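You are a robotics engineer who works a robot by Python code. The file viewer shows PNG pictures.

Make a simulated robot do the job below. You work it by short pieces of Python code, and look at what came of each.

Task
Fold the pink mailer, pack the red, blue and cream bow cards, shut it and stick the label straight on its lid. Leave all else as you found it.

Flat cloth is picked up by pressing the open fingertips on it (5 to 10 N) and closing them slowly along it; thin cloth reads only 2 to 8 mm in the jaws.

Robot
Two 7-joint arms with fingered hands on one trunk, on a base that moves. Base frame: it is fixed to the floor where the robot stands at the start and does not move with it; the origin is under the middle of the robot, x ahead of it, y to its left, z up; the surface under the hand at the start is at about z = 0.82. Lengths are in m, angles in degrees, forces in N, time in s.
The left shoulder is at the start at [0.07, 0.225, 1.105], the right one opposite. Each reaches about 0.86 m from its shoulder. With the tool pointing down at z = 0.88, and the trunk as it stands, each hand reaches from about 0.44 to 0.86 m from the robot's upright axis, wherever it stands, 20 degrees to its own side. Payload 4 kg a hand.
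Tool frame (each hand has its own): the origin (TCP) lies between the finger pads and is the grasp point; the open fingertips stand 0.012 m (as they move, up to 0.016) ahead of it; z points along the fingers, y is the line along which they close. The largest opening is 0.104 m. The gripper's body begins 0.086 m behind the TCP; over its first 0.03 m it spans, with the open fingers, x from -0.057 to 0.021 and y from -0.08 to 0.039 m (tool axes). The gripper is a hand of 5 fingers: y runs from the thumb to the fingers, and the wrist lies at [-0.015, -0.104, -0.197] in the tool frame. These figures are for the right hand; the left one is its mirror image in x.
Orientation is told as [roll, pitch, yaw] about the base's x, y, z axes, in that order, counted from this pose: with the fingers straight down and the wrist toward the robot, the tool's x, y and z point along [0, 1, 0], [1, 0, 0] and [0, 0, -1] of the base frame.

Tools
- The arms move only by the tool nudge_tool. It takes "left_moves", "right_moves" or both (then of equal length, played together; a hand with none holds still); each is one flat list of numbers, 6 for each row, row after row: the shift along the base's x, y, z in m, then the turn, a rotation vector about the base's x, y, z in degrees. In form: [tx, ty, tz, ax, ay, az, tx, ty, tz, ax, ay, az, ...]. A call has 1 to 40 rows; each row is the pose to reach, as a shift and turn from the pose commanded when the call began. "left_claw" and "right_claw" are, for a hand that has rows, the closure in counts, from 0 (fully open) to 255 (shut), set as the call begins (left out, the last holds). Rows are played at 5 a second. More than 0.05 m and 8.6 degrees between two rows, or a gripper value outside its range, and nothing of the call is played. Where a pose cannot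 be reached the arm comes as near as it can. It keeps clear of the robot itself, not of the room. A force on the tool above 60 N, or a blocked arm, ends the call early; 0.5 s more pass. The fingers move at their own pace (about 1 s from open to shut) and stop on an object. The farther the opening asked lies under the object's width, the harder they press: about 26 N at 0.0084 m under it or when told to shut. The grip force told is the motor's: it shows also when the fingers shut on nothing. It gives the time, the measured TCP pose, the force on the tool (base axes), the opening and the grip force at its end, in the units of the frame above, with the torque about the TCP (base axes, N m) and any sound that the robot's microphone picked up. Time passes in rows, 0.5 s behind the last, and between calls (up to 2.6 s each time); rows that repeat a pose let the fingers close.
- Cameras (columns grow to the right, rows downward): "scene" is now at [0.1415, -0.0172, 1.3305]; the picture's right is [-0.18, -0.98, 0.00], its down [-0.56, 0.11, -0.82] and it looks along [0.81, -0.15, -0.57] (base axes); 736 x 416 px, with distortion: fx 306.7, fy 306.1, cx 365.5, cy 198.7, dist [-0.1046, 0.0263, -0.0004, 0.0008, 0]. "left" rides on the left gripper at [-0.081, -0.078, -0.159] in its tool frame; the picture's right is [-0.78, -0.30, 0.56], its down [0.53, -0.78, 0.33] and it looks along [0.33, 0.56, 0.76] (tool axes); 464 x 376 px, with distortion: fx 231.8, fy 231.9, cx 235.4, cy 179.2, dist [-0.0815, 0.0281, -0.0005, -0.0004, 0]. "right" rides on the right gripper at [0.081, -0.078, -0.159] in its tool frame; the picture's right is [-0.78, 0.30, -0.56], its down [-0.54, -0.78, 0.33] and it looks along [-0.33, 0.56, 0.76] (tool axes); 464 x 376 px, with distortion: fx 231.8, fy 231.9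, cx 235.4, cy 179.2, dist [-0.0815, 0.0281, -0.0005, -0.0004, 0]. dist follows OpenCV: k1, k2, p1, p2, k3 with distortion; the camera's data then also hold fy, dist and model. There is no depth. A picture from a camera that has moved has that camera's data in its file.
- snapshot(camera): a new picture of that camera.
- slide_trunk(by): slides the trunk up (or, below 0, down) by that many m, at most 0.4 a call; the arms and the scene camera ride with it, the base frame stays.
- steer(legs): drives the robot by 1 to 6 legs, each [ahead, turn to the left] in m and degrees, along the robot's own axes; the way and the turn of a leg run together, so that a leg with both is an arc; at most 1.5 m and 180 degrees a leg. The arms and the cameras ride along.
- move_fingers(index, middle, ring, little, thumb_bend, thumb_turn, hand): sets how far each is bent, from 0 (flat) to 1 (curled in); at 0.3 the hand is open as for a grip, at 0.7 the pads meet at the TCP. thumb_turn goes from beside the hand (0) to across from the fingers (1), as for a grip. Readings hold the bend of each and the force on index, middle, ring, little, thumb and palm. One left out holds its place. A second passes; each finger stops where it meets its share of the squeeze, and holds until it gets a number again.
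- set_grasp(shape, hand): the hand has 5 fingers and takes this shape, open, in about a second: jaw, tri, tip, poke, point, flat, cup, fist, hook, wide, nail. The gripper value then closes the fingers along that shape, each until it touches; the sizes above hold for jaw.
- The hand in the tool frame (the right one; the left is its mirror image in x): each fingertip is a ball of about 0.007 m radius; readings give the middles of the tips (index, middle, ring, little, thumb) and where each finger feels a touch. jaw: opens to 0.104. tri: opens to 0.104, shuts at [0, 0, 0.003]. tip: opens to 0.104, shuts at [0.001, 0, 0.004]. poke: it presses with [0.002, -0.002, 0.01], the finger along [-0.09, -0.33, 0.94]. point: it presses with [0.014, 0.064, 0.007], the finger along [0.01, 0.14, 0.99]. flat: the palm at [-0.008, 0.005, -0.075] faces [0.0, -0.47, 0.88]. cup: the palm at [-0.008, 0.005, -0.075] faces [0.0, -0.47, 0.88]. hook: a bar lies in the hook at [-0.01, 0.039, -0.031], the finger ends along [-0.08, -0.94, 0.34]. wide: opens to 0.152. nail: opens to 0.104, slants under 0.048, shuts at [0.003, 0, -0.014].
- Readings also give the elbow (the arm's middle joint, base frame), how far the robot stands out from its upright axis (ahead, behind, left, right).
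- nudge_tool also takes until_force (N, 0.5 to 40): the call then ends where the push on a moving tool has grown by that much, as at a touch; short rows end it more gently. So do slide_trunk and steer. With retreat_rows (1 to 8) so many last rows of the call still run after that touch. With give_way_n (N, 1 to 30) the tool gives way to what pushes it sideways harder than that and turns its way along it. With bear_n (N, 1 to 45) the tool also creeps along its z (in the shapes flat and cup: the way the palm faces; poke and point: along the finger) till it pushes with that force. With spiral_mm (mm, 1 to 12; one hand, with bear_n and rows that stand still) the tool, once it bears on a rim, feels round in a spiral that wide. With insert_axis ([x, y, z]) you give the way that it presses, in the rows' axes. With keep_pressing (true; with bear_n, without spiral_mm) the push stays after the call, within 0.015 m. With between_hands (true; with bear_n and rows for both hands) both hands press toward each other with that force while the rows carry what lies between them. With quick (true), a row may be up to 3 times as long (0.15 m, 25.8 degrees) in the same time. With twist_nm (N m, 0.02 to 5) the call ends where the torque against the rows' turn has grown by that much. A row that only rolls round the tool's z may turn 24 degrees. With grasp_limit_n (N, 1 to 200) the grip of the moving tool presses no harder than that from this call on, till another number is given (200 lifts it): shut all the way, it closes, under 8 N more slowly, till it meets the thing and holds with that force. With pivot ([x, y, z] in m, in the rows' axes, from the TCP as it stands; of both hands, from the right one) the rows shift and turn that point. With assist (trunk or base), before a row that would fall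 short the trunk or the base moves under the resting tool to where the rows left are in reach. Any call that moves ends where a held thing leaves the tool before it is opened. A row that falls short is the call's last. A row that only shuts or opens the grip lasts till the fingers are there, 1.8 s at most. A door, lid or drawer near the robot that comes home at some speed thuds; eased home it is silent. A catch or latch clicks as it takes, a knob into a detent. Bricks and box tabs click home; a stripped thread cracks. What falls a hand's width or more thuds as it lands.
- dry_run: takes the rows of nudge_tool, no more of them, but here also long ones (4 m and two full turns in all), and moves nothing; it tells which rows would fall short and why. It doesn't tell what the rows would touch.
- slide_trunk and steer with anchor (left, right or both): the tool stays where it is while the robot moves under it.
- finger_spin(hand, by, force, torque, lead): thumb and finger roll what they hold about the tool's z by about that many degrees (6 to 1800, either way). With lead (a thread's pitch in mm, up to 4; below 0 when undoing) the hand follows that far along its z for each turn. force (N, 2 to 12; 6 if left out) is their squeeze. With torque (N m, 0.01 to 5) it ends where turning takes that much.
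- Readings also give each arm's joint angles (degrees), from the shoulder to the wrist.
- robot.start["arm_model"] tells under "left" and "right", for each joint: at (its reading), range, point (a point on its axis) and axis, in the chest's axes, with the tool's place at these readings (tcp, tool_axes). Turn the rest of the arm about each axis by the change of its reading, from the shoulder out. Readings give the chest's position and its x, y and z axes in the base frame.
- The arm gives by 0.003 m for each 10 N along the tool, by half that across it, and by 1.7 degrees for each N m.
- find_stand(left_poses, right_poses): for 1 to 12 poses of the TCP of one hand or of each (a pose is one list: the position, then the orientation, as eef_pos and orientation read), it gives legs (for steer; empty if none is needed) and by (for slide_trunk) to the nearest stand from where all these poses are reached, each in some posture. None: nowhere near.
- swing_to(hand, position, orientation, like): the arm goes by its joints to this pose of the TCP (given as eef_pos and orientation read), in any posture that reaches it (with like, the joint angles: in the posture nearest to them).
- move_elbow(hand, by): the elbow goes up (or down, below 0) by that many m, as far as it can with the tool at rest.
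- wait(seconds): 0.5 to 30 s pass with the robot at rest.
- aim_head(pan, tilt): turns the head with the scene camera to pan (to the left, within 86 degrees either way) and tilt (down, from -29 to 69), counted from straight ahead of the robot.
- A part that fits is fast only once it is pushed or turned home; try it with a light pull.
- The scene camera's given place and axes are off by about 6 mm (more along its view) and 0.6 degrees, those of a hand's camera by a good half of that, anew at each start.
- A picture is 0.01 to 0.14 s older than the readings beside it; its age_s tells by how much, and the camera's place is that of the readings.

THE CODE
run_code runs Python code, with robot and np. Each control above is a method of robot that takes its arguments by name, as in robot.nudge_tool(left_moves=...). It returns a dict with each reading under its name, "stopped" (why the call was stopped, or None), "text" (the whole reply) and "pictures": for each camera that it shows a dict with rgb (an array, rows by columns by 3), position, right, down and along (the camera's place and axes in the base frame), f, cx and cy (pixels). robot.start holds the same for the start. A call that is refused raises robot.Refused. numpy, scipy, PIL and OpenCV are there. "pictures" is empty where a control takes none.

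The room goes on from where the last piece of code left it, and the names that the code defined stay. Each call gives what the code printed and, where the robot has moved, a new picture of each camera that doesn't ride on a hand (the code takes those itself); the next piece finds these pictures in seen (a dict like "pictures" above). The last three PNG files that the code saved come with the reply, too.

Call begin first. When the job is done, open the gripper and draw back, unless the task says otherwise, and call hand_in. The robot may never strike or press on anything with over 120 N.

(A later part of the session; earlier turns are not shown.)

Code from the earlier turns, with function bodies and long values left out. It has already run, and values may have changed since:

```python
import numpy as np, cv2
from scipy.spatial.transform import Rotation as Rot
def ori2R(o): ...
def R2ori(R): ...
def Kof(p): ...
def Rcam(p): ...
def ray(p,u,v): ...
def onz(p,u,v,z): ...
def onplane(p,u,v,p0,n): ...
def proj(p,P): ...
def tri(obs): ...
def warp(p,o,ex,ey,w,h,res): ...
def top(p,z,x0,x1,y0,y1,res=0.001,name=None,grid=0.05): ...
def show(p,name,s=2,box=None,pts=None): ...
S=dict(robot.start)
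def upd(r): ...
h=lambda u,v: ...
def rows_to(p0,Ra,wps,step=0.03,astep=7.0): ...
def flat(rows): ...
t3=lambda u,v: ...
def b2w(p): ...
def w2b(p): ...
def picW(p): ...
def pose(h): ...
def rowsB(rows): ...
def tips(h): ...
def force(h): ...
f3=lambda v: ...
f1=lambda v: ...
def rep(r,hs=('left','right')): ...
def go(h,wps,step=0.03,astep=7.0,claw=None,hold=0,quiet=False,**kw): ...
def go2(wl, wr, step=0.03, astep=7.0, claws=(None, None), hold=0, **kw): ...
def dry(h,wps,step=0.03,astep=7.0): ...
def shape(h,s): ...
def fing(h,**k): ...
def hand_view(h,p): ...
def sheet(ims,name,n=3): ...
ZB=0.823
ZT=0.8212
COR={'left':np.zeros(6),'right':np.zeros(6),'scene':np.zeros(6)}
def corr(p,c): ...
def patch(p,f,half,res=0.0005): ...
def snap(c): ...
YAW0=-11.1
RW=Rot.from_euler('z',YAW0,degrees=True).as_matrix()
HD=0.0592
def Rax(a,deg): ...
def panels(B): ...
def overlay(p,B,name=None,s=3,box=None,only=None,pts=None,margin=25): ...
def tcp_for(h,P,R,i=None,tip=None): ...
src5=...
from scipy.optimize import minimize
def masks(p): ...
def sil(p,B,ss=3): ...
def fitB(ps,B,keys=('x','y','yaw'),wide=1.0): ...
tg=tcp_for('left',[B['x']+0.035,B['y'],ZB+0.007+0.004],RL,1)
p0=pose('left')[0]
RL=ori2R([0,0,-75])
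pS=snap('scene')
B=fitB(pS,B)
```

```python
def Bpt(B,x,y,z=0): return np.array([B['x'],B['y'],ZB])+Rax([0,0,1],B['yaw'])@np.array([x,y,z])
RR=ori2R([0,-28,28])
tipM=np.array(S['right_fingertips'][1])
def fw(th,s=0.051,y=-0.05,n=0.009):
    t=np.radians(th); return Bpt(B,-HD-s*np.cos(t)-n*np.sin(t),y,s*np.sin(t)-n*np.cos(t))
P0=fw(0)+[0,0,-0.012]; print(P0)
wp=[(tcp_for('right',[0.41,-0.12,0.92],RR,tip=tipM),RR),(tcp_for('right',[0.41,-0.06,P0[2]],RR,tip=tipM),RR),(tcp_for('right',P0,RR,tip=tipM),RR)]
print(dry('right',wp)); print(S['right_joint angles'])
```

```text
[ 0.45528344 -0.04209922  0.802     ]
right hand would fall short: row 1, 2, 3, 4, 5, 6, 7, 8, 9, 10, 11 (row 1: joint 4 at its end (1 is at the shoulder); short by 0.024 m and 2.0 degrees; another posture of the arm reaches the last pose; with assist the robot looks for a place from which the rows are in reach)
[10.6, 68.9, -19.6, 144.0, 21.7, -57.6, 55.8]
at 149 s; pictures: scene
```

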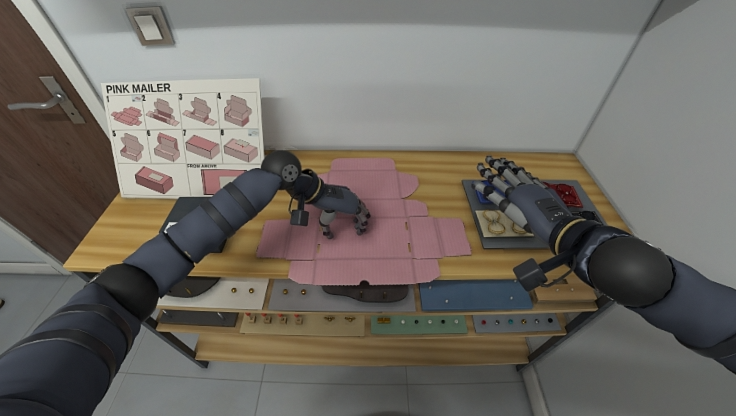

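```python
p0=pose('left')[0]
go('left',[(p0+[0,0,0.04],RL)],quiet=True)
r=upd(robot.steer(legs=[[-0.08,0]])); r=upd(robot.slide_trunk(by=0.04)); rep(r); print(b2w([*r['robot x, y, heading'][:2],0]),r['robot x, y, heading'][2])
print(dry('right',wp))
pS=snap('scene'); B=fitB(pS,B)
wl=[([B['x']+0.005,B['y']+0.04,0.87],RL),([B['x']+0.005,B['y']+0.04,0.838],RL)]
print(dry('left',wl))
```

```text
t=152.2 stop=None
 l p=[0.4914 0.0523 0.9094] o=[-0.1 0.4 -75.1] F=[-0.8 -0.6 0.3] open=0.0511 g=0.1 ff=[0.0, 0.0, 0.0, 0.1, 0.0, 0.0]
 r p=[0.3963 -0.2235 1.0323] o=[0.6 -27.7 12.9] F=[0.2 0.5 -0.2] open=0.0 g=0.0 ff=[0.1, 0.0, 0.0, 0.1, 0.0, 0.0]
[-0.0748377   0.00019576  0.        ] -10.0
every row is in reach
fit {'x': 0.5649, 'y': 0.0097, 'yaw': 1.1966} cost 3953
every row is in reach
at 152 s; pictures: scene
```

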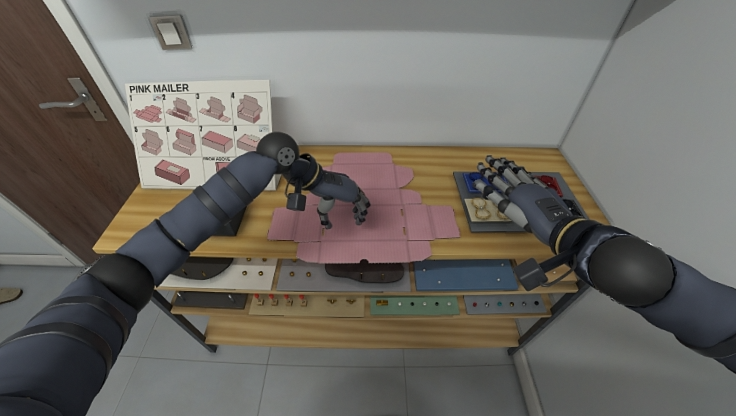

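```python
go('left',wl,quiet=True)
r=go('left',[(pose('left')[0],RL)],hold=8,bear_n=8,keep_pressing=True)
go('right',wp[:2]); print(tips('right'))
P0=fw(0)+[-0.002,0,-0.012]
go('right',[(tcp_for('right',P0,RR,1),RR)],step=0.006,until_force=4); print(tips('right'))
pS=snap('scene'); pR=snap('right')
overlay(pS,B,'ov2.png',5,'auto',pts=tips('right')); overlay(pR,B,'right.png',2,pts=tips('right'))
```

```text
t=156.0 stop=None
 l p=[0.5703 0.0471 0.8350] o=[0.2 -0.1 -74.9] F=[0.3 0.2 8.6] open=0.0504 g=0.0 ff=[1.4, 1.3, 0.1, 0.0, 6.1, 0.1]
  left_mean force: [0.29, 0.66, 7.4]
  left_still pressing with: 8
  left_touch: [[-0.0102, 0.0342, 0.0122], [0.0065, 0.0306, 0.0132], None, None, [-0.0029, -0.0382, 0.0125]]
  right_mean force: [0.05, 0.11, -0.17]
t=159.6 stop=None
 r p=[0.3317 -0.0894 0.7364] o=[0.4 -28.1 27.9] F=[-0.6 -0.3 0.7] open=0.0 g=0.1 ff=[0.1, 0.0, 0.0, 0.1, 0.0, 0.1]
  left_still pressing with: 8
  left_touch: [[-0.0099, 0.0335, 0.012], None, None, None, [-0.0049, -0.0373, 0.0114]]
[[ 0.39092538 -0.04589302  0.79898984]
 [ 0.41123417 -0.0603637   0.80353434]
 [ 0.41296379 -0.08380584  0.80274434]
 [ 0.40147329 -0.11452138  0.80069868]
 [ 0.33756074 -0.04029555  0.80491801]]
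t=162.1 stop=None
 r p=[0.3747 -0.0717 0.7338] o=[-0.1 -27.9 28.2] F=[0.1 -0.7 -0.1] open=0.0 g=0.1 ff=[0.0, 0.0, 0.0, 0.0, 0.0, 0.1]
  left_still pressing with: 8
  left_touch: [[-0.0098, 0.0342, 0.0119], [0.0079, 0.0318, 0.0123], None, None, [-0.0046, -0.0369, 0.0116]]
[[ 0.4338366  -0.02758993  0.79605209]
 [ 0.45415933 -0.04199854  0.80072951]
 [ 0.45591603 -0.06544454  0.80013836]
 [ 0.44446158 -0.09618933  0.79834588]
 [ 0.38046239 -0.02200353  0.8019041 ]]
at 162 s; pictures: scene, ov2.png, right.png
```

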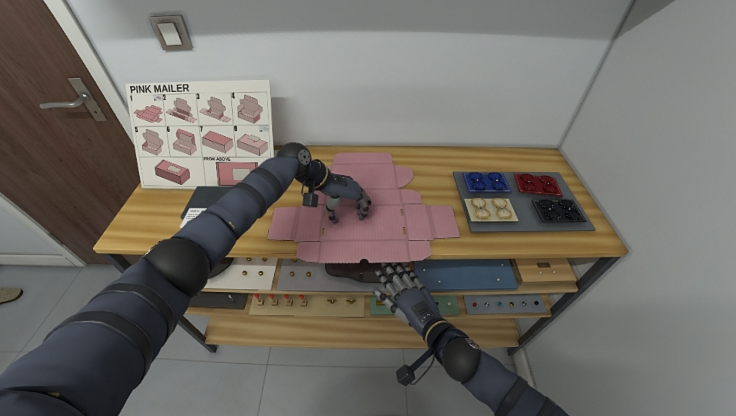

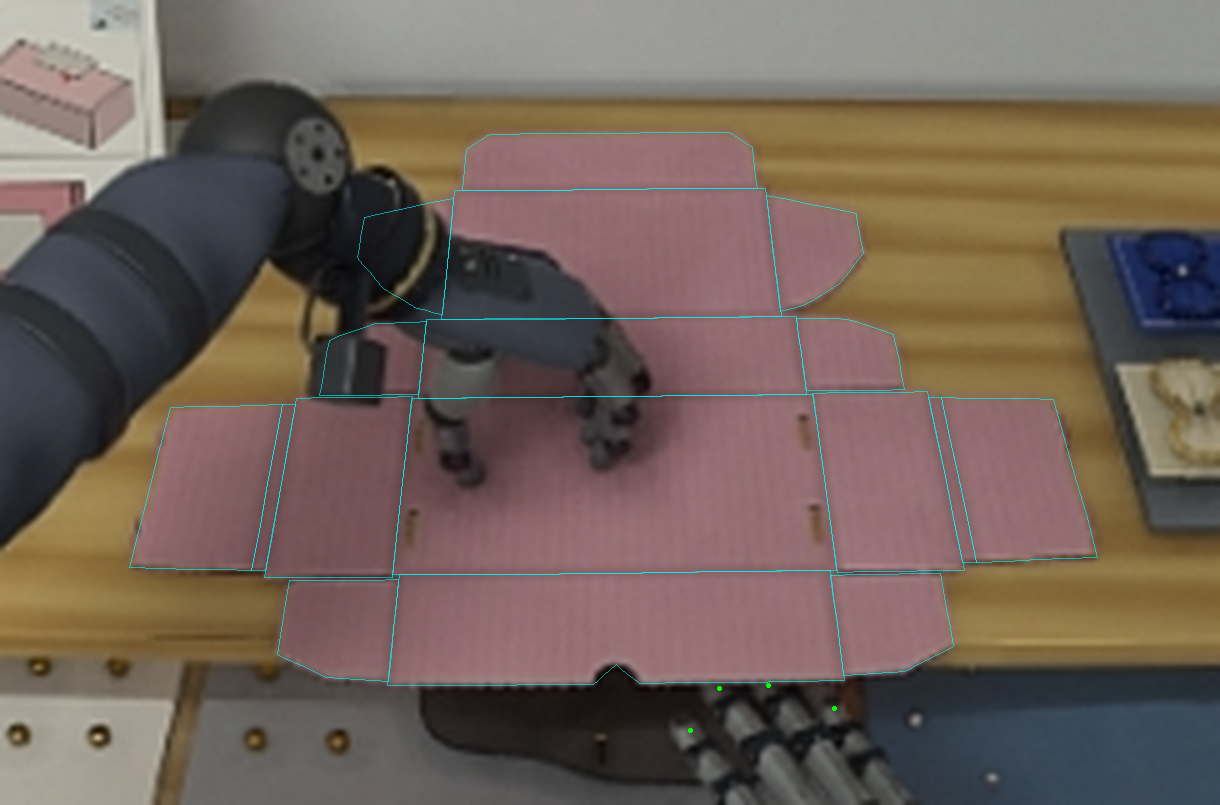

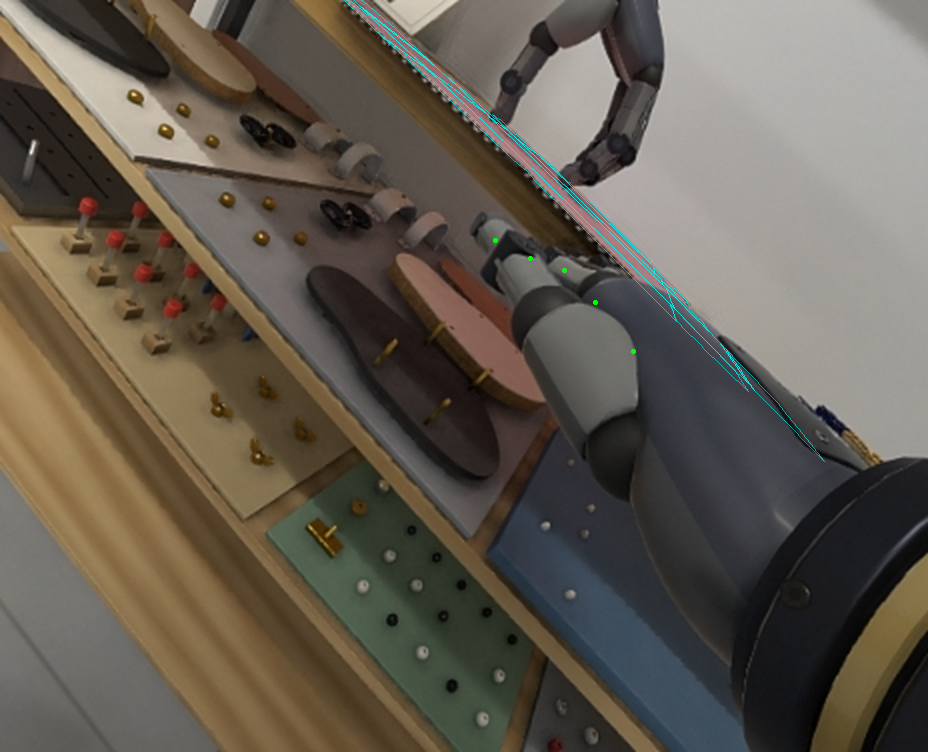

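```python
tipM=np.array(S['right_fingertips'][1])
def T_(P): return (tcp_for('right',P,RR,tip=tipM),RR)
st=tips('right')[1]
go('right',[T_([st[0]-0.001,st[1],ZB+0.008])]+[T_(fw(t,s=0.049)) for t in (30,45,60)],step=0.005,hold=3,until_force=8)
go('right',[T_(fw(t,s=0.047)) for t in (70,80,90,100,105)],step=0.005,hold=3,until_force=8)
B['F']=105; im1=overlay(snap('scene'),B,None,4,'auto')
go('right',[T_(fw(105,s=0.047)+[-0.06,0,0])],step=0.01,hold=3)
B['F']=90; pS=snap('scene'); im2=overlay(pS,B,None,4,'auto'); im1.save('a.png'); im2.save('b.png')
overlay(snap('left'),B,'left.png',3)
```

```text
t=166.4 stop=None
 r p=[0.3940 -0.0722 0.7924] o=[-0.0 -27.8 27.9] F=[-3.0 -1.0 -4.2] open=0.0 g=0.0 ff=[0.1, 3.4, 1.9, 0.0, 0.0, 0.0]
  left_mean force: [4.5, -1.78, 10.17]
  left_still pressing with: 8
  left_touch: [[-0.0101, 0.0346, 0.0114], None, None, None, [-0.0047, -0.0384, 0.0123]]
  right_mean force: [-4.15, -0.47, -4.17]
  right_touch: [None, [-0.0157, 0.1096, -0.0255], [-0.0368, 0.1041, -0.0274], None, None]
t=169.3 stop=None
 r p=[0.4297 -0.0737 0.8028] o=[-0.1 -27.7 27.7] F=[-2.6 -3.5 -4.0] open=0.0 g=0.2 ff=[0.0, 5.7, 0.0, 0.0, 0.1, 0.0]
  left_mean force: [4.35, 0.82, 8.63]
  left_still pressing with: 8
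  left_touch: [[-0.0099, 0.0338, 0.0122], None, None, None, [-0.0047, -0.036, 0.0118]]
  right_mean force: [-4.73, -2.88, -4.65]
  right_touch: [None, [-0.0134, 0.1138, -0.0181], None, None, None]
t=171.8 stop=None
 r p=[0.3736 -0.0674 0.8066] o=[-0.4 -28.4 28.4] F=[-0.3 -0.4 -1.1] open=0.0 g=0.0 ff=[0.0, 0.0, 0.0, 0.0, 0.0, 0.0]
  left_mean force: [0.0, 0.45, 4.2]
  left_still pressing with: 8
  left_touch: [[-0.0101, 0.035, 0.0118], [0.0084, 0.0309, 0.0116], None, None, [-0.004, -0.0368, 0.0101]]
  right_mean force: [0.05, -0.06, -0.03]
at 172 s; pictures: scene, a.png, b.png, left.png
```

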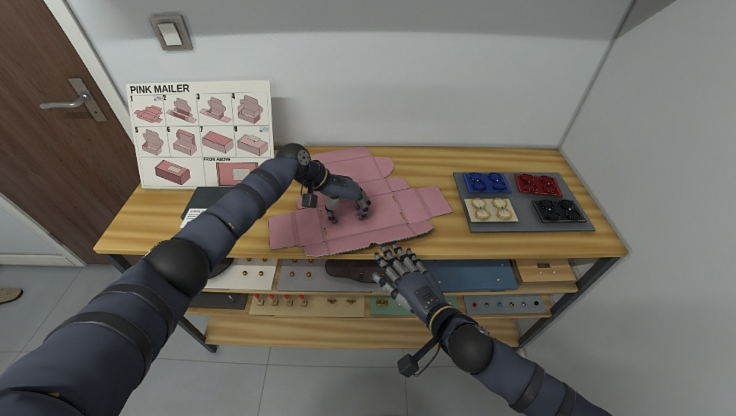

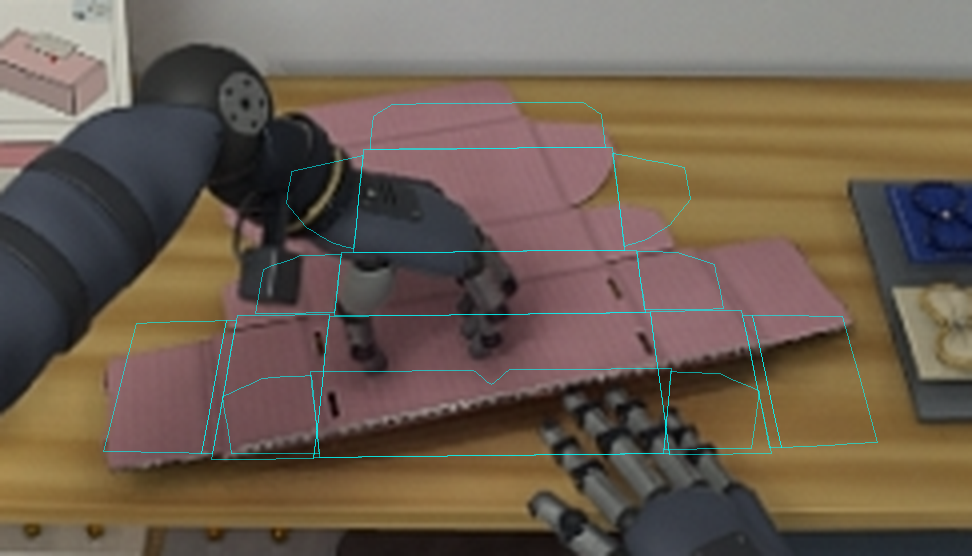

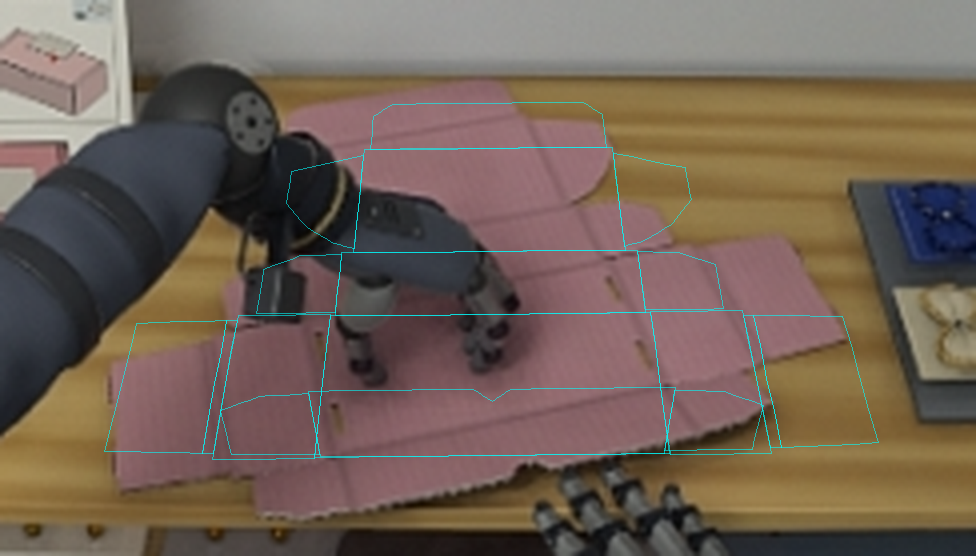

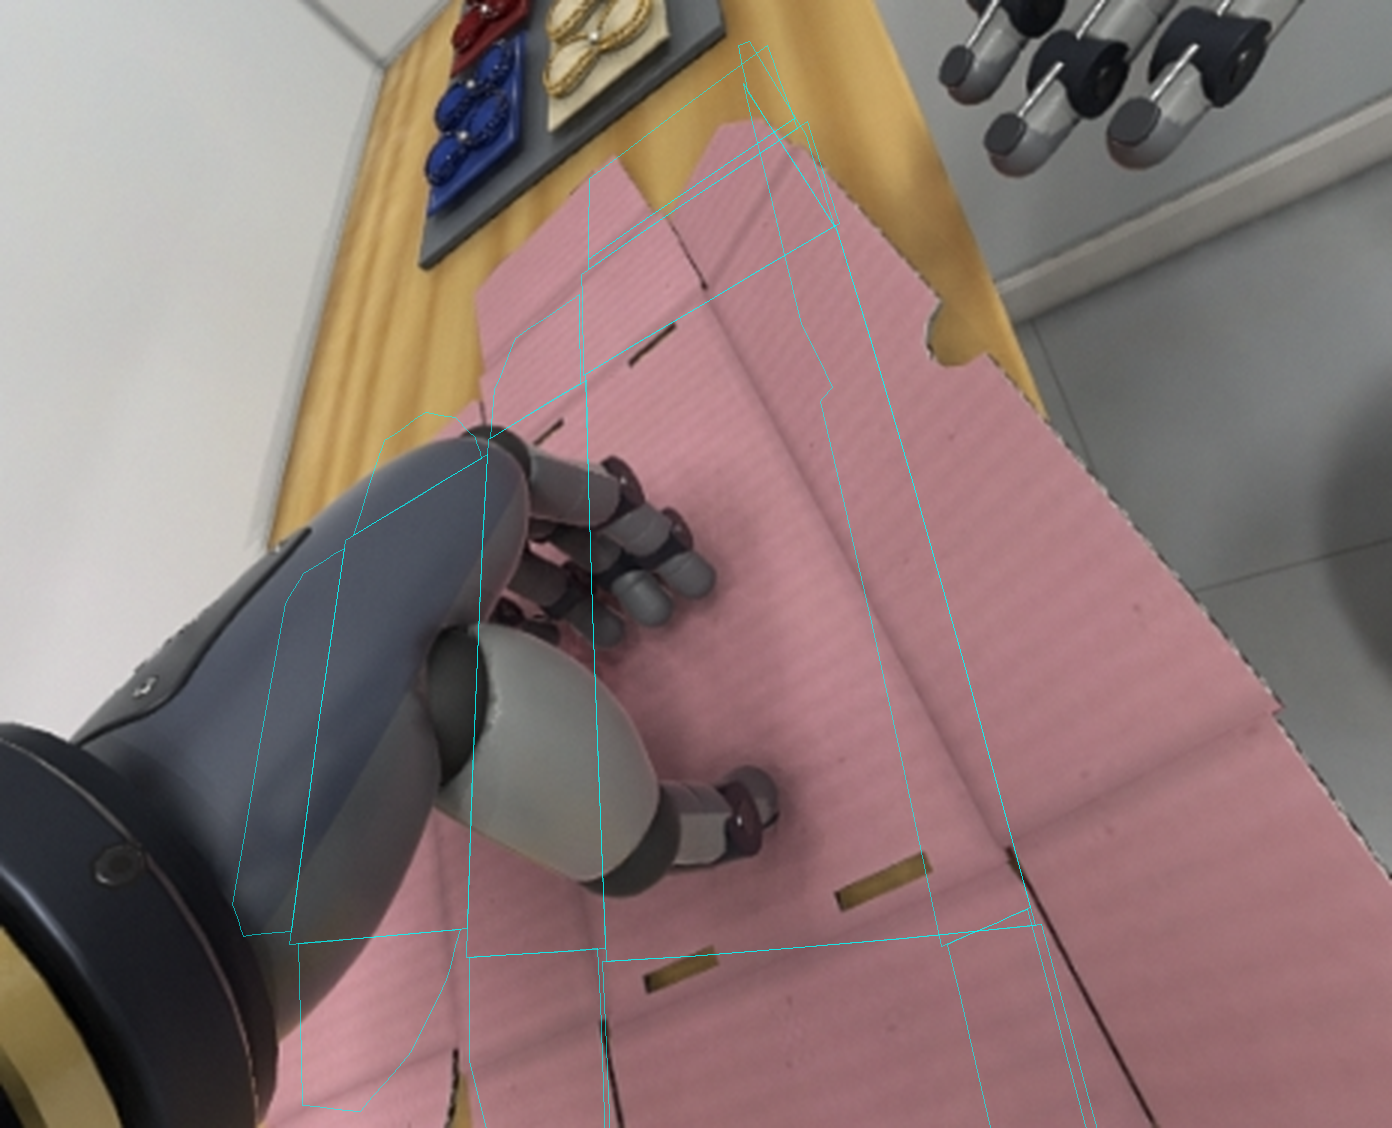

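```python
LOG=[]
def snap(c):
    p=corr(picW(robot.snapshot(camera=c)['pictures'][c]),COR[c]); p['cam']=c; LOG.append((S['t'],c,p)); return p
pS=snap('scene'); pL=snap('left'); pR=snap('right')
B.update(F=22,yaw=16,x=0.58,y=0.012)
B=fitB([pS],B,('x','y','yaw'),wide=2)
B=fitB([pS,pL],B,('x','y','yaw','F'))
overlay(pS,B,'a.png',5,'auto'); overlay(pL,B,'left.png',2); overlay(pR,B,'right.png',2)
```

```text
fit {'x': 0.5903, 'y': 0.0157, 'yaw': 15.5011} cost 4586
fit {'x': 0.5923, 'y': 0.0164, 'yaw': 15.5627, 'F': 22.0462} cost 5511
at 172 s; pictures: a.png, left.png, right.png
```

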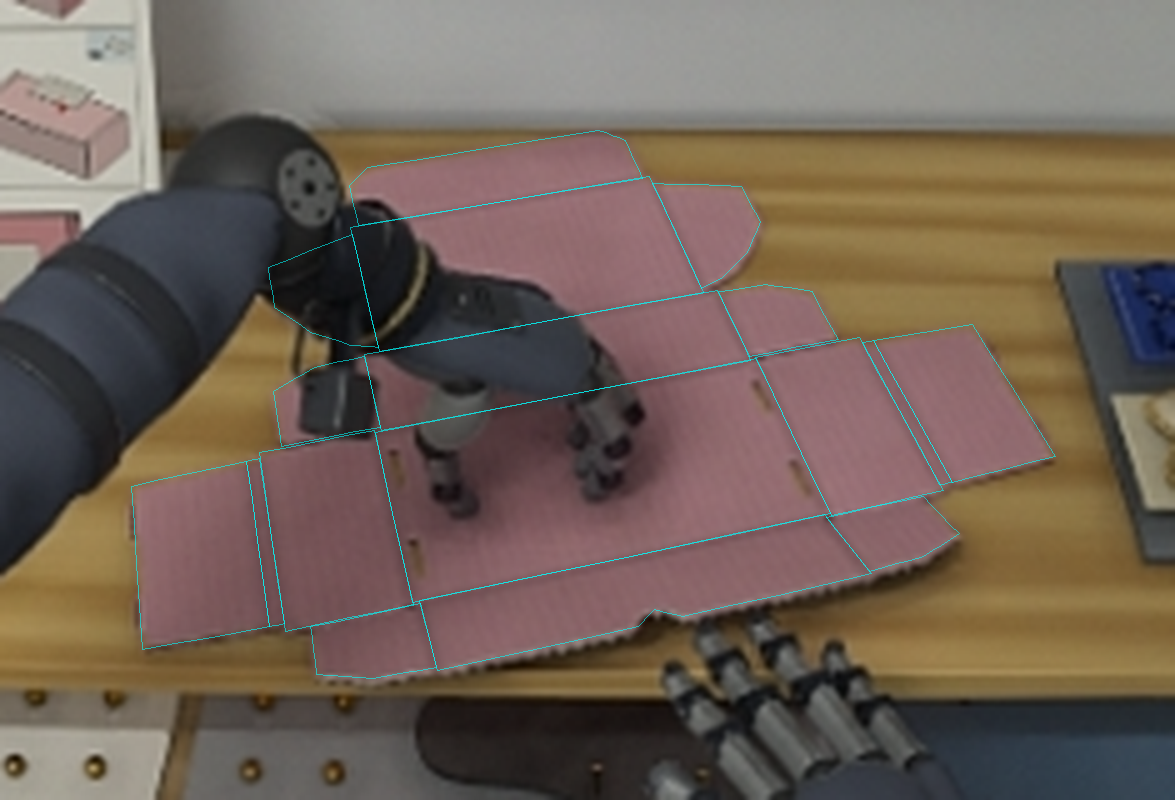

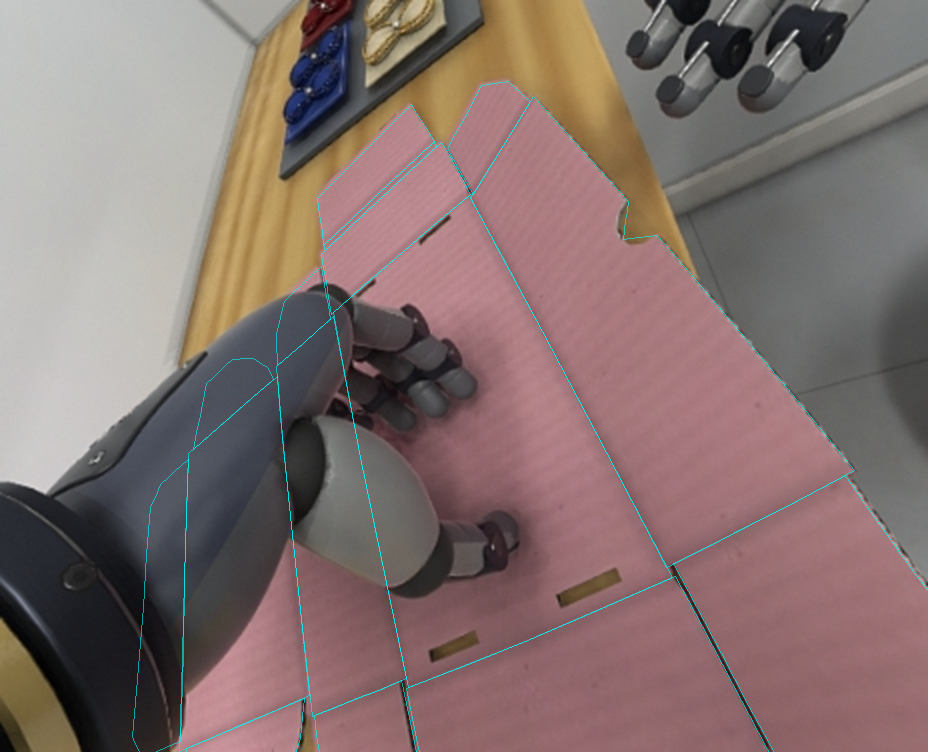

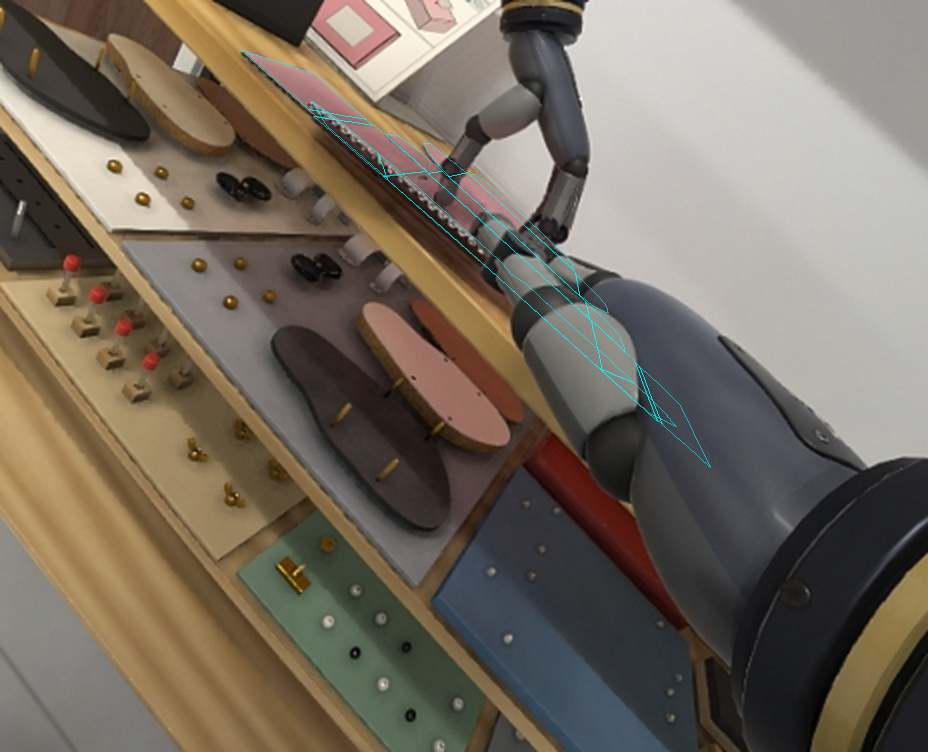

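```python
def pin(h,P,R,claw,N,approach=0.03,keep=True):
    P=np.array(P,float); P[2]=ZB+0.0145
    go(h,[(P+[0,0,approach],R),(P,R)],claw=claw,quiet=True,hold=2)
    r=go(h,[(P,R)],hold=8,bear_n=N,keep_pressing=keep); return r
def lift(h,dz=0.03,**k):
    p,R=pose(h); return go(h,[(p+[0,0,dz],R)],quiet=True,**k)
def toB(B,P): return (np.array(P)-[B['x'],B['y'],ZB])@Rax([0,0,1],B['yaw'])
lift('left',0.02)
RL=ori2R([0,0,-90+B['yaw']])
pin('left',Bpt(B,-0.006,0.01),RL,20,22,approach=0.02); print(toB(B,tips('left')))
RR=ori2R([0,-24,25+B['yaw']])
tipM=np.array(S['right_fingertips'][1])
def fw(th,s=0.051,y=-0.022,n=0.010):
    t=np.radians(th); return Bpt(B,-HD-s*np.cos(t)-n*np.sin(t),y,s*np.sin(t)-n*np.cos(t))
P0=fw(22); P0[2]=ZT+0.011
go('right',[T_(P0+[-0.04,-0.01,0.01]),T_(P0+[-0.02,-0.005,0])],step=0.015); print(toB(B,tips('right')))
pS=snap('scene'); overlay(pS,B,'a.png',5,'auto')
```

```text
t=176.4 stop=None
 l p=[0.5845 0.0233 0.8339] o=[0.7 -1.6 -74.7] F=[-5.5 4.3 22.8] open=0.0956 g=0.1 ff=[0.0, 17.9, 0.0, 0.0, 5.9, 0.1]
  left_mean force: [-2.32, 3.51, 18.62]
  left_still pressing with: 22
  left_touch: [None, [0.008, 0.0555, 0.013], None, None, [0.0001, -0.0564, 0.0082]]
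  right_mean force: [-0.14, 0.32, 0.0]
[[-0.01159946 -0.04620233  0.00836235]
 [ 0.00560081 -0.04537009  0.00874718]
 [ 0.02164461 -0.0454125   0.0134445 ]
 [ 0.03764108 -0.04481135  0.03042895]
 [-0.00550095  0.06444916  0.00603949]]
t=177.9 stop=None
 r p=[0.3981 -0.0883 0.7762] o=[0.2 -24.1 40.4] F=[-0.5 1.0 0.3] open=0.0 g=0.0 ff=[0.0, 0.0, 0.0, 0.1, 0.0, 0.1]
  left_still pressing with: 22
  left_touch: [None, [0.0089, 0.0565, 0.0109], None, None, [-0.0012, -0.0593, 0.0093]]
[[-0.15027751 -0.00555993  0.01102404]
 [-0.13123698 -0.02251294  0.01011075]
 [-0.12884475 -0.04578611  0.0146215 ]
 [-0.14311535 -0.0760104   0.01391288]
 [-0.20238799  0.00206742  0.01945797]]
at 178 s; pictures: scene, a.png
```

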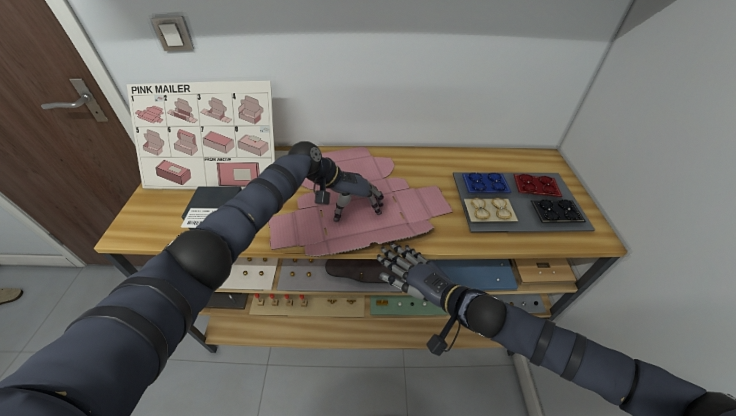

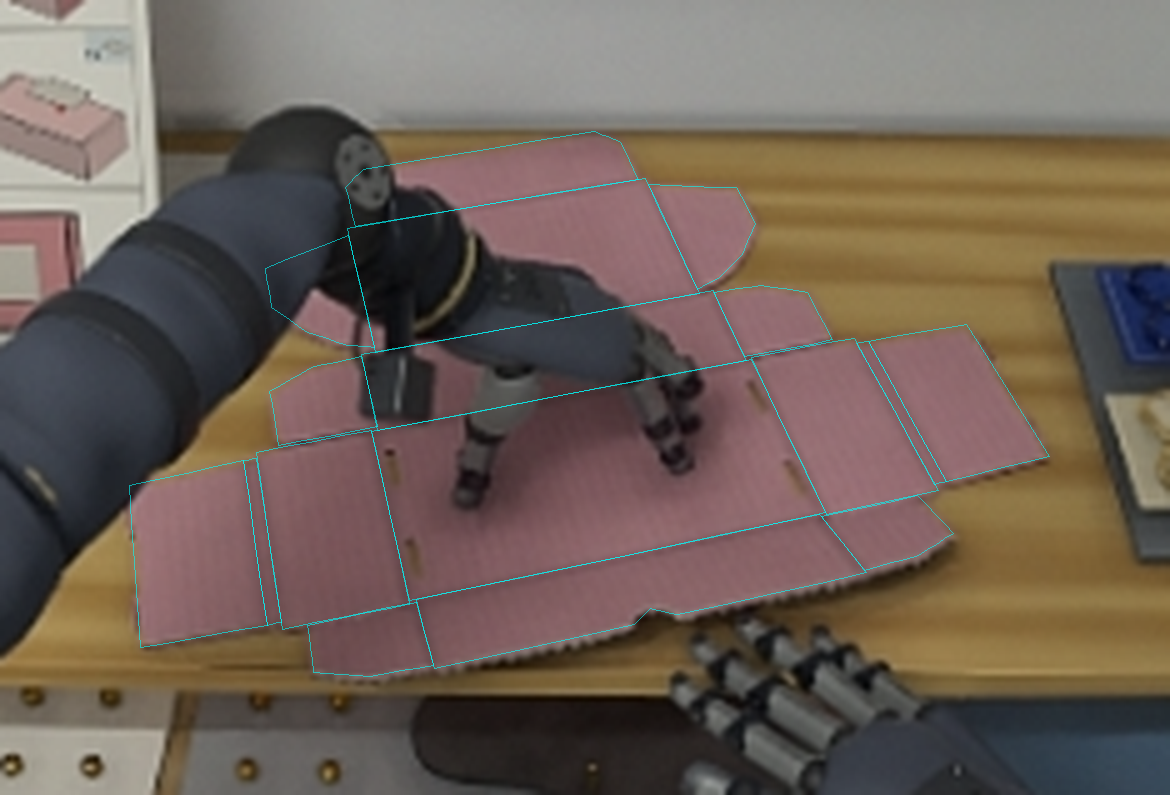

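```python
RR=ori2R([2,-24,15+B['yaw']])
tipM=np.array(S['right_fingertips'][1])
P0=fw(22); P0[2]=ZT+0.0095
go('right',[T_(P0+[-0.02,-0.005,0]),T_(P0)],step=0.006,until_force=5); print(toB(B,tips('right')))
ims=[]
for seg in [(30,40,50,60),(70,80,90)]:
    r=go('right',[T_(fw(t,s=0.051)) for t in seg],step=0.005,hold=3,until_force=12); print(toB(B,tips('right'))[1])
    B['F']=seg[-1]; ims.append(overlay(snap('scene'),B,None,3,(250,130,480,290))); ims.append(overlay(snap('left'),B,None,1.5).crop((0,0,690,480)))
    if r['stopped']: break
sheet(ims,'a.png',2)
```

```text
t=180.5 stop=None
 r p=[0.4124 -0.0692 0.7736] o=[2.0 -23.9 30.5] F=[0.1 -0.7 -0.1] open=0.0 g=0.0 ff=[0.1, 0.1, 0.4, 0.0, 0.1, 0.0]
  left_still pressing with: 22
  left_touch: [None, [0.008, 0.0583, 0.011], None, None, [-0.0028, -0.0594, 0.0084]]
  right_touch: [None, None, [-0.0352, 0.1009, -0.0299], None, None]
[[-0.12468927 -0.00341537  0.00849062]
 [-0.10860689 -0.0231516   0.00687264]
 [-0.10990724 -0.04662116  0.01077126]
 [-0.12882174 -0.07415961  0.00953219]
 [-0.17482126  0.01217846  0.01789416]]
t=183.2 stop=None
 r p=[0.4252 -0.0643 0.8030] o=[2.1 -23.6 30.4] F=[-3.7 -1.5 -4.3] open=0.0 g=0.1 ff=[0.0, 4.6, 0.2, 0.1, 0.1, 0.1]
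  left_mean force: [-1.68, 3.58, 21.54]
  left_still pressing with: 22
  left_touch: [None, [0.0085, 0.0584, 0.0115], None, None, [-0.003, -0.0611, 0.0097]]
  right_mean force: [-3.61, -0.64, -4.18]
  right_touch: [None, [-0.0151, 0.1149, -0.02], None, None, None]
[-0.0918611  -0.02202938  0.04087281]
t=185.8 stop=None
 r p=[0.4492 -0.0587 0.8141] o=[2.0 -23.4 30.9] F=[-3.4 -0.2 -7.4] open=0.0 g=0.0 ff=[0.0, 7.8, 0.0, 0.1, 0.1, 0.1]
  left_mean force: [-0.9, 3.06, 21.21]
  left_still pressing with: 22
  left_touch: [None, [0.008, 0.0572, 0.0125], None, None, [-0.0035, -0.062, 0.008]]
  right_mean force: [-4.01, -0.27, -6.23]
  right_touch: [None, [-0.0141, 0.1122, -0.0157], None, None, None]
[-0.06834417 -0.0200564   0.04694182]
at 186 s; pictures: scene, a.png
```

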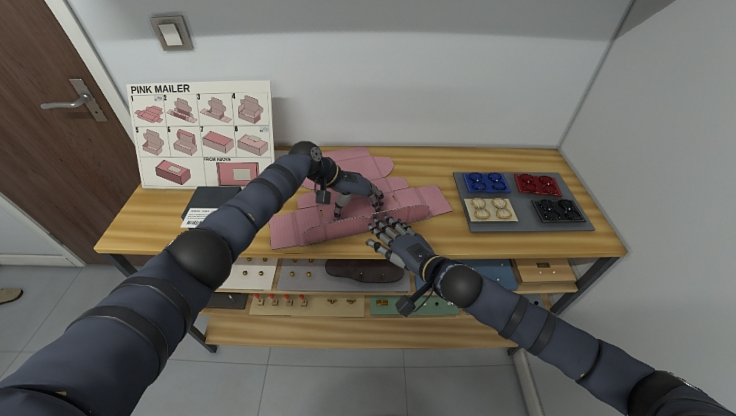

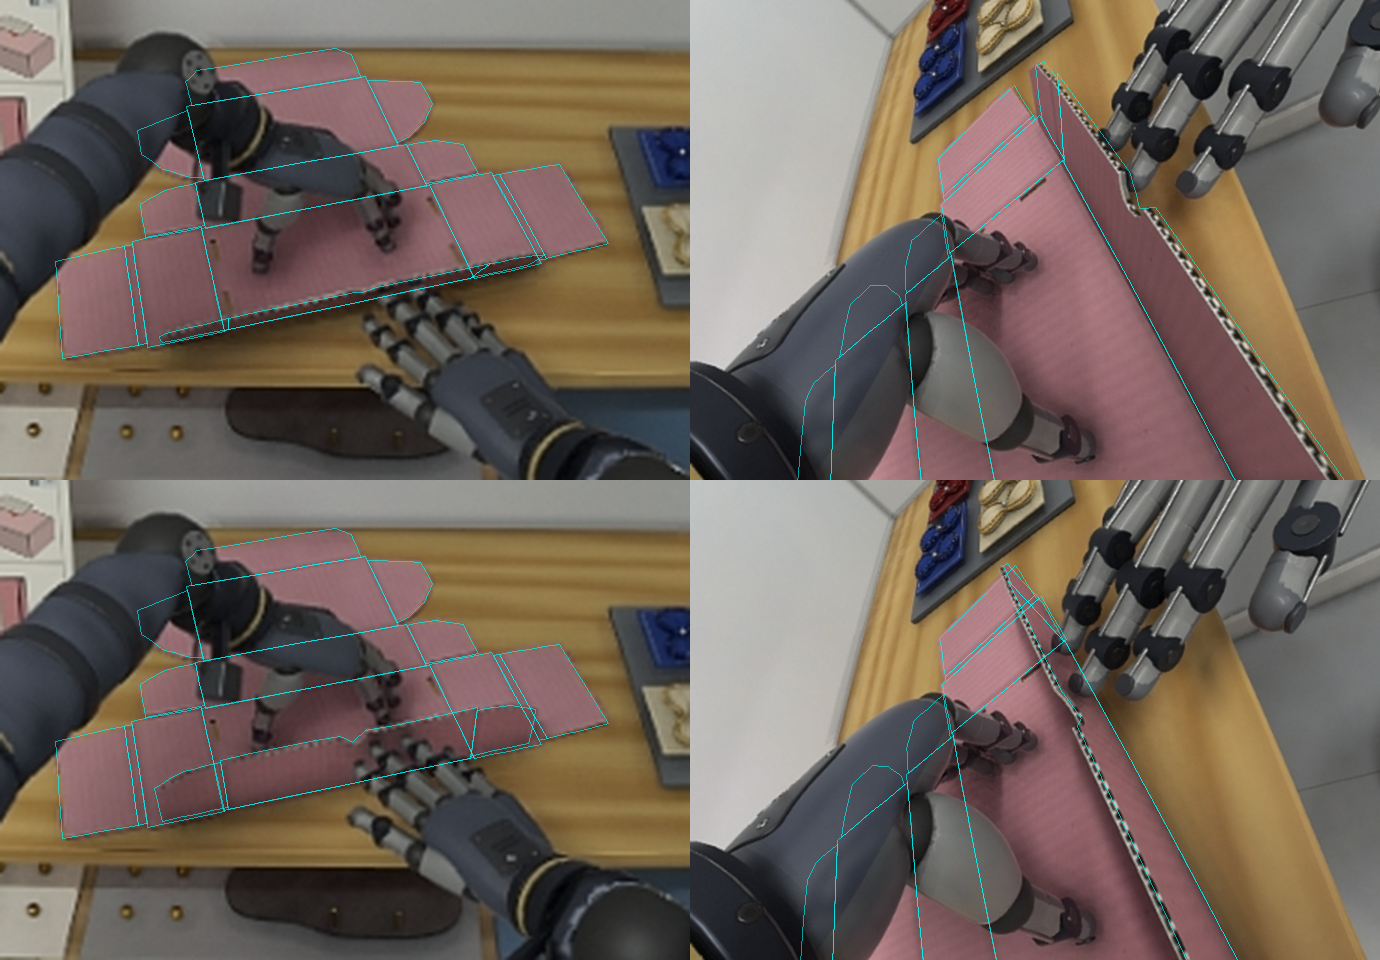

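```python
def line_fit_angle(p,B,key,pt,uv,rng=(-10,200)):
    # angle of crease `key` at which model vertex pt=(panel,idx) lands nearest pixel uv
    best=[]
    for a in np.arange(*rng,0.5):
        b=dict(B); b[key]=a; best.append((np.linalg.norm(proj(p,panels(b)[pt[0]][pt[1]])[0]-uv),a))
    return min(best)
go('right',[T_(fw(t,s=0.047)) for t in (80,65,50)]+[T_(fw(50,s=0.047)+[-0.01,0,0])],step=0.008,hold=3)
ims=[]
B['F']=65; pL=snap('left'); ims.append(overlay(snap('scene'),B,None,3,(250,130,480,290))); ims.append(overlay(pL,B,None,1.5).crop((0,0,690,480)))
sheet(ims,'a.png',2)
```

```text
t=188.3 stop=None
 r p=[0.4150 -0.0643 0.8067] o=[2.0 -26.8 30.4] F=[-4.3 -2.1 6.9] open=0.0 g=0.0 ff=[0.0, 8.0, 0.0, 0.0, 0.1, 0.1]
  left_mean force: [0.55, 2.42, 20.72]
  left_still pressing with: 22
  left_touch: [None, [0.0083, 0.0566, 0.0109], None, None, [-0.0029, -0.0621, 0.0072]]
  right_mean force: [-4.28, -2.33, 4.98]
  right_touch: [None, [-0.0104, 0.1059, -0.0138], None, None, None]
at 188 s; pictures: scene, a.png
```

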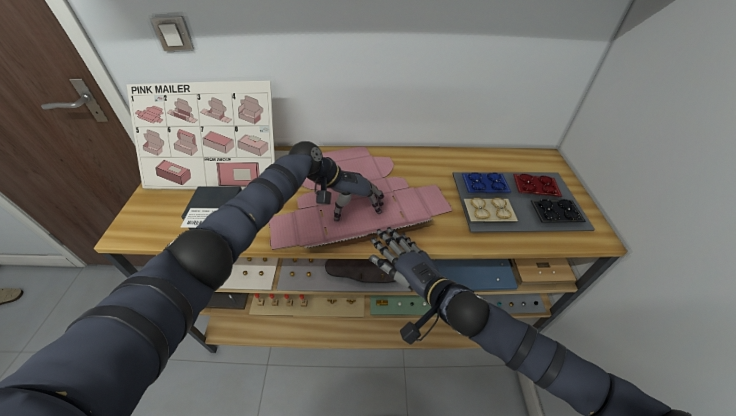

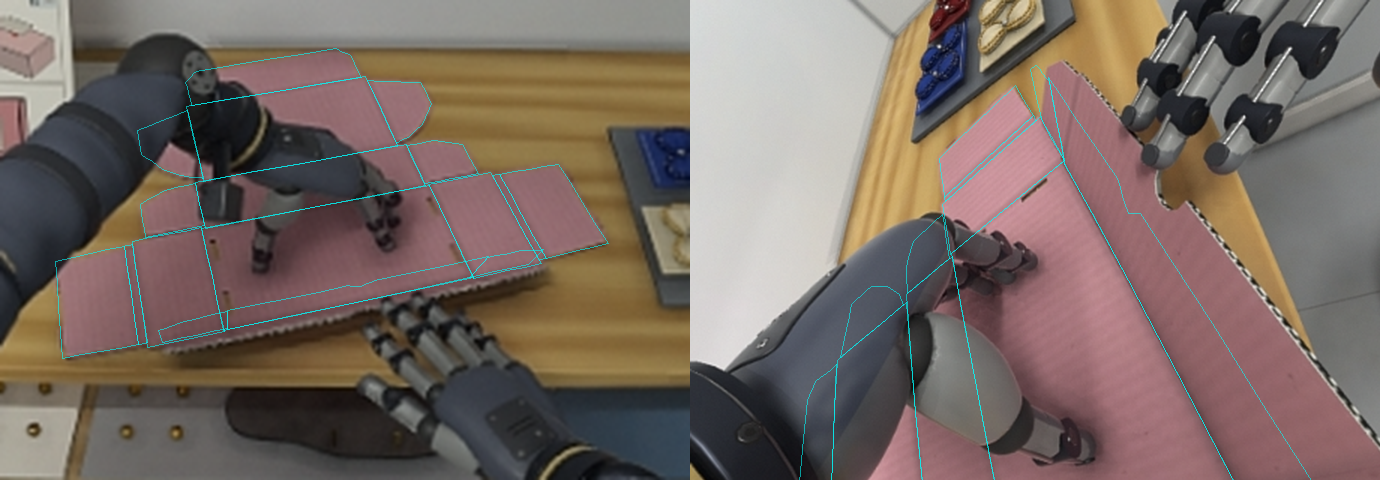

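```python
src6=r'''
CMD={'left':None,'right':None}
def base_pose(h): return CMD[h] if CMD[h] is not None else pose(h)
def sync(h=None):
    for k in ([h] if h else ['left','right']): CMD[k]=None
def _after(h,r,end,kw):
    bad=r['stopped'] or 'bear_n' in kw or 'give_way_n' in kw or any('out of reach' in l for l in r['text'].split('\n'))
    CMD[h]=None if (bad or end is None) else end
def go(h,wps,step=0.03,astep=7.0,claw=None,hold=0,quiet=False,pre=0,**kw):
    known=CMD[h] is not None or max(S[h+'_finger forces'])<0.5
    p0,Ra=base_pose(h); rows=[[0]*6]*pre+rows_to(p0,Ra,wps,step,astep); rows+= [rows[-1]]*hold
    assert len(rows)<=40,len(rows)
    a={h+'_moves':flat(rowsB(rows))}
    if claw is not None: a[h+'_claw']=int(claw)
    r=upd(robot.nudge_tool(**a,**kw))
    end=(p0+np.array(rows[-1][:3]),Rot.from_rotvec(rows[-1][3:],degrees=True).as_matrix()@Ra)
    _after(h,r,end,kw)
    # unloaded: trust the measured pose
    if max(S[h+'_finger forces'])<0.3 and np.linalg.norm(force(h))<1.6 and (not known): CMD[h]=None
    if not quiet or r['stopped'] or 'out of reach' in r['text']: rep(r,(h,))
    return r
def go2(wl,wr,step=0.03,astep=7.0,claws=(None,None),hold=0,quiet=False,**kw):
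    assert len(wl)==len(wr)
    out={'left':[],'right':[]}; cur={h:base_pose(h) for h in out}; st=dict(cur)
    known={h:CMD[h] is not None or max(S[h+'_finger forces'])<0.5 for h in out}
    for a,b in zip(wl,wr):
        tg={'left':a,'right':b}; n=1
        for h in tg:
            p1,R1=tg[h] if tg[h] is not None else (None,None); R1=cur[h][1] if R1 is None else R1; p1=cur[h][0] if p1 is None else np.array(p1,float); tg[h]=(p1,R1)
            n=max(n,len(rows_to(*cur[h],[tg[h]],step,astep)))
        for h in tg:
            (pp,RR),(p1,R1)=cur[h],tg[h]; rv=Rot.from_matrix(R1@RR.T).as_rotvec()
            for i in range(1,n+1):
                p=pp+(p1-pp)*i/n; R=Rot.from_rotvec(rv*i/n).as_matrix()@RR
                out[h].append(list(p-st[h][0])+list(Rot.from_matrix(R@st[h][1].T).as_rotvec(degrees=True)))
            cur[h]=tg[h]
    a={}
    for h,c in zip(('left','right'),claws):
        out[h]+=[out[h][-1]]*hold; assert len(out[h])<=40,len(out[h])
        a[h+'_moves']=flat(rowsB(out[h]))
        if c is not None: a[h+'_claw']=int(c)
    r=upd(robot.nudge_tool(**a,**kw))
    for h in out: _after(h,r,cur[h] if known[h] else None,kw)
    if not quiet or r['stopped'] or 'out of reach' in r['text']: rep(r)
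    return r
def rep(r,hs=('left','right')):
    s='t=%.1f stop=%s'%(r['t'],r['stopped'])
    for h in hs:
        p,R=pose(h); mf=r.get(h+'_mean force')
        s+='\n %s p=%s o=%s F=%s%s open=%s ff=%s'%(h[0],f3(p),f1(R2ori(R)),f1(force(h)),(' Fm='+f1(np.array(mf)@RW)) if mf is not None else '',r.get(h+'_opening'),r.get(h+'_finger forces'))
        if h+'_touch' in r: s+='\n   touch %s'%r[h+'_touch']
    for k in r:
        if k not in robot.start and not any(w in k for w in('pictures','allow a turn','mean force','_touch','stopped in','still pressing')): s+='\n  %s: %s'%(k,r[k])
    print(s)
def steer(legs,**k):
    r=upd(robot.steer(legs=legs,**k)); sync(); print('robot',f3(b2w([*r['robot x, y, heading'][:2],0])[:2]),round(r['robot x, y, heading'][2]-YAW0,1),r['stopped']); return r
def trunk(by,**k):
    r=upd(robot.slide_trunk(by=by,**k)); sync(); print('chest z',r['chest position'][2],r['stopped']); return r
def wait(s=0.5): return upd(robot.wait(seconds=s))
'''
open('mot3.py','w').write(src6); exec(src6)
p,R=pose('right')
go('right',[(p+[-0.02,-0.005,0.02],R),(p+[-0.05,-0.01,0.02],R)],step=0.01,hold=2); sync()
pS=snap('scene'); pL=snap('left'); B['F']=45; B=fitB([pS,pL],B,('x','y','yaw','F'))
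ims=[overlay(pS,B,None,3,(250,130,480,290)),overlay(pL,B,None,1.5).crop((0,0,690,480))]; sheet(ims,'a.png',2)
```

```text
t=190.2 stop=None
 r p=[0.3653 -0.0748 0.8202] o=[2.2 -24.9 30.5] F=[-0.4 -0.5 0.4] Fm=[-0.0 -0.0 0.2] open=0.0 ff=[0.0, 0.0, 0.0, 0.0, 0.1, 0.2]
fit {'x': 0.5936, 'y': 0.0156, 'yaw': 16.1466, 'F': 48.7321} cost 5431
at 190 s; pictures: scene, a.png
```

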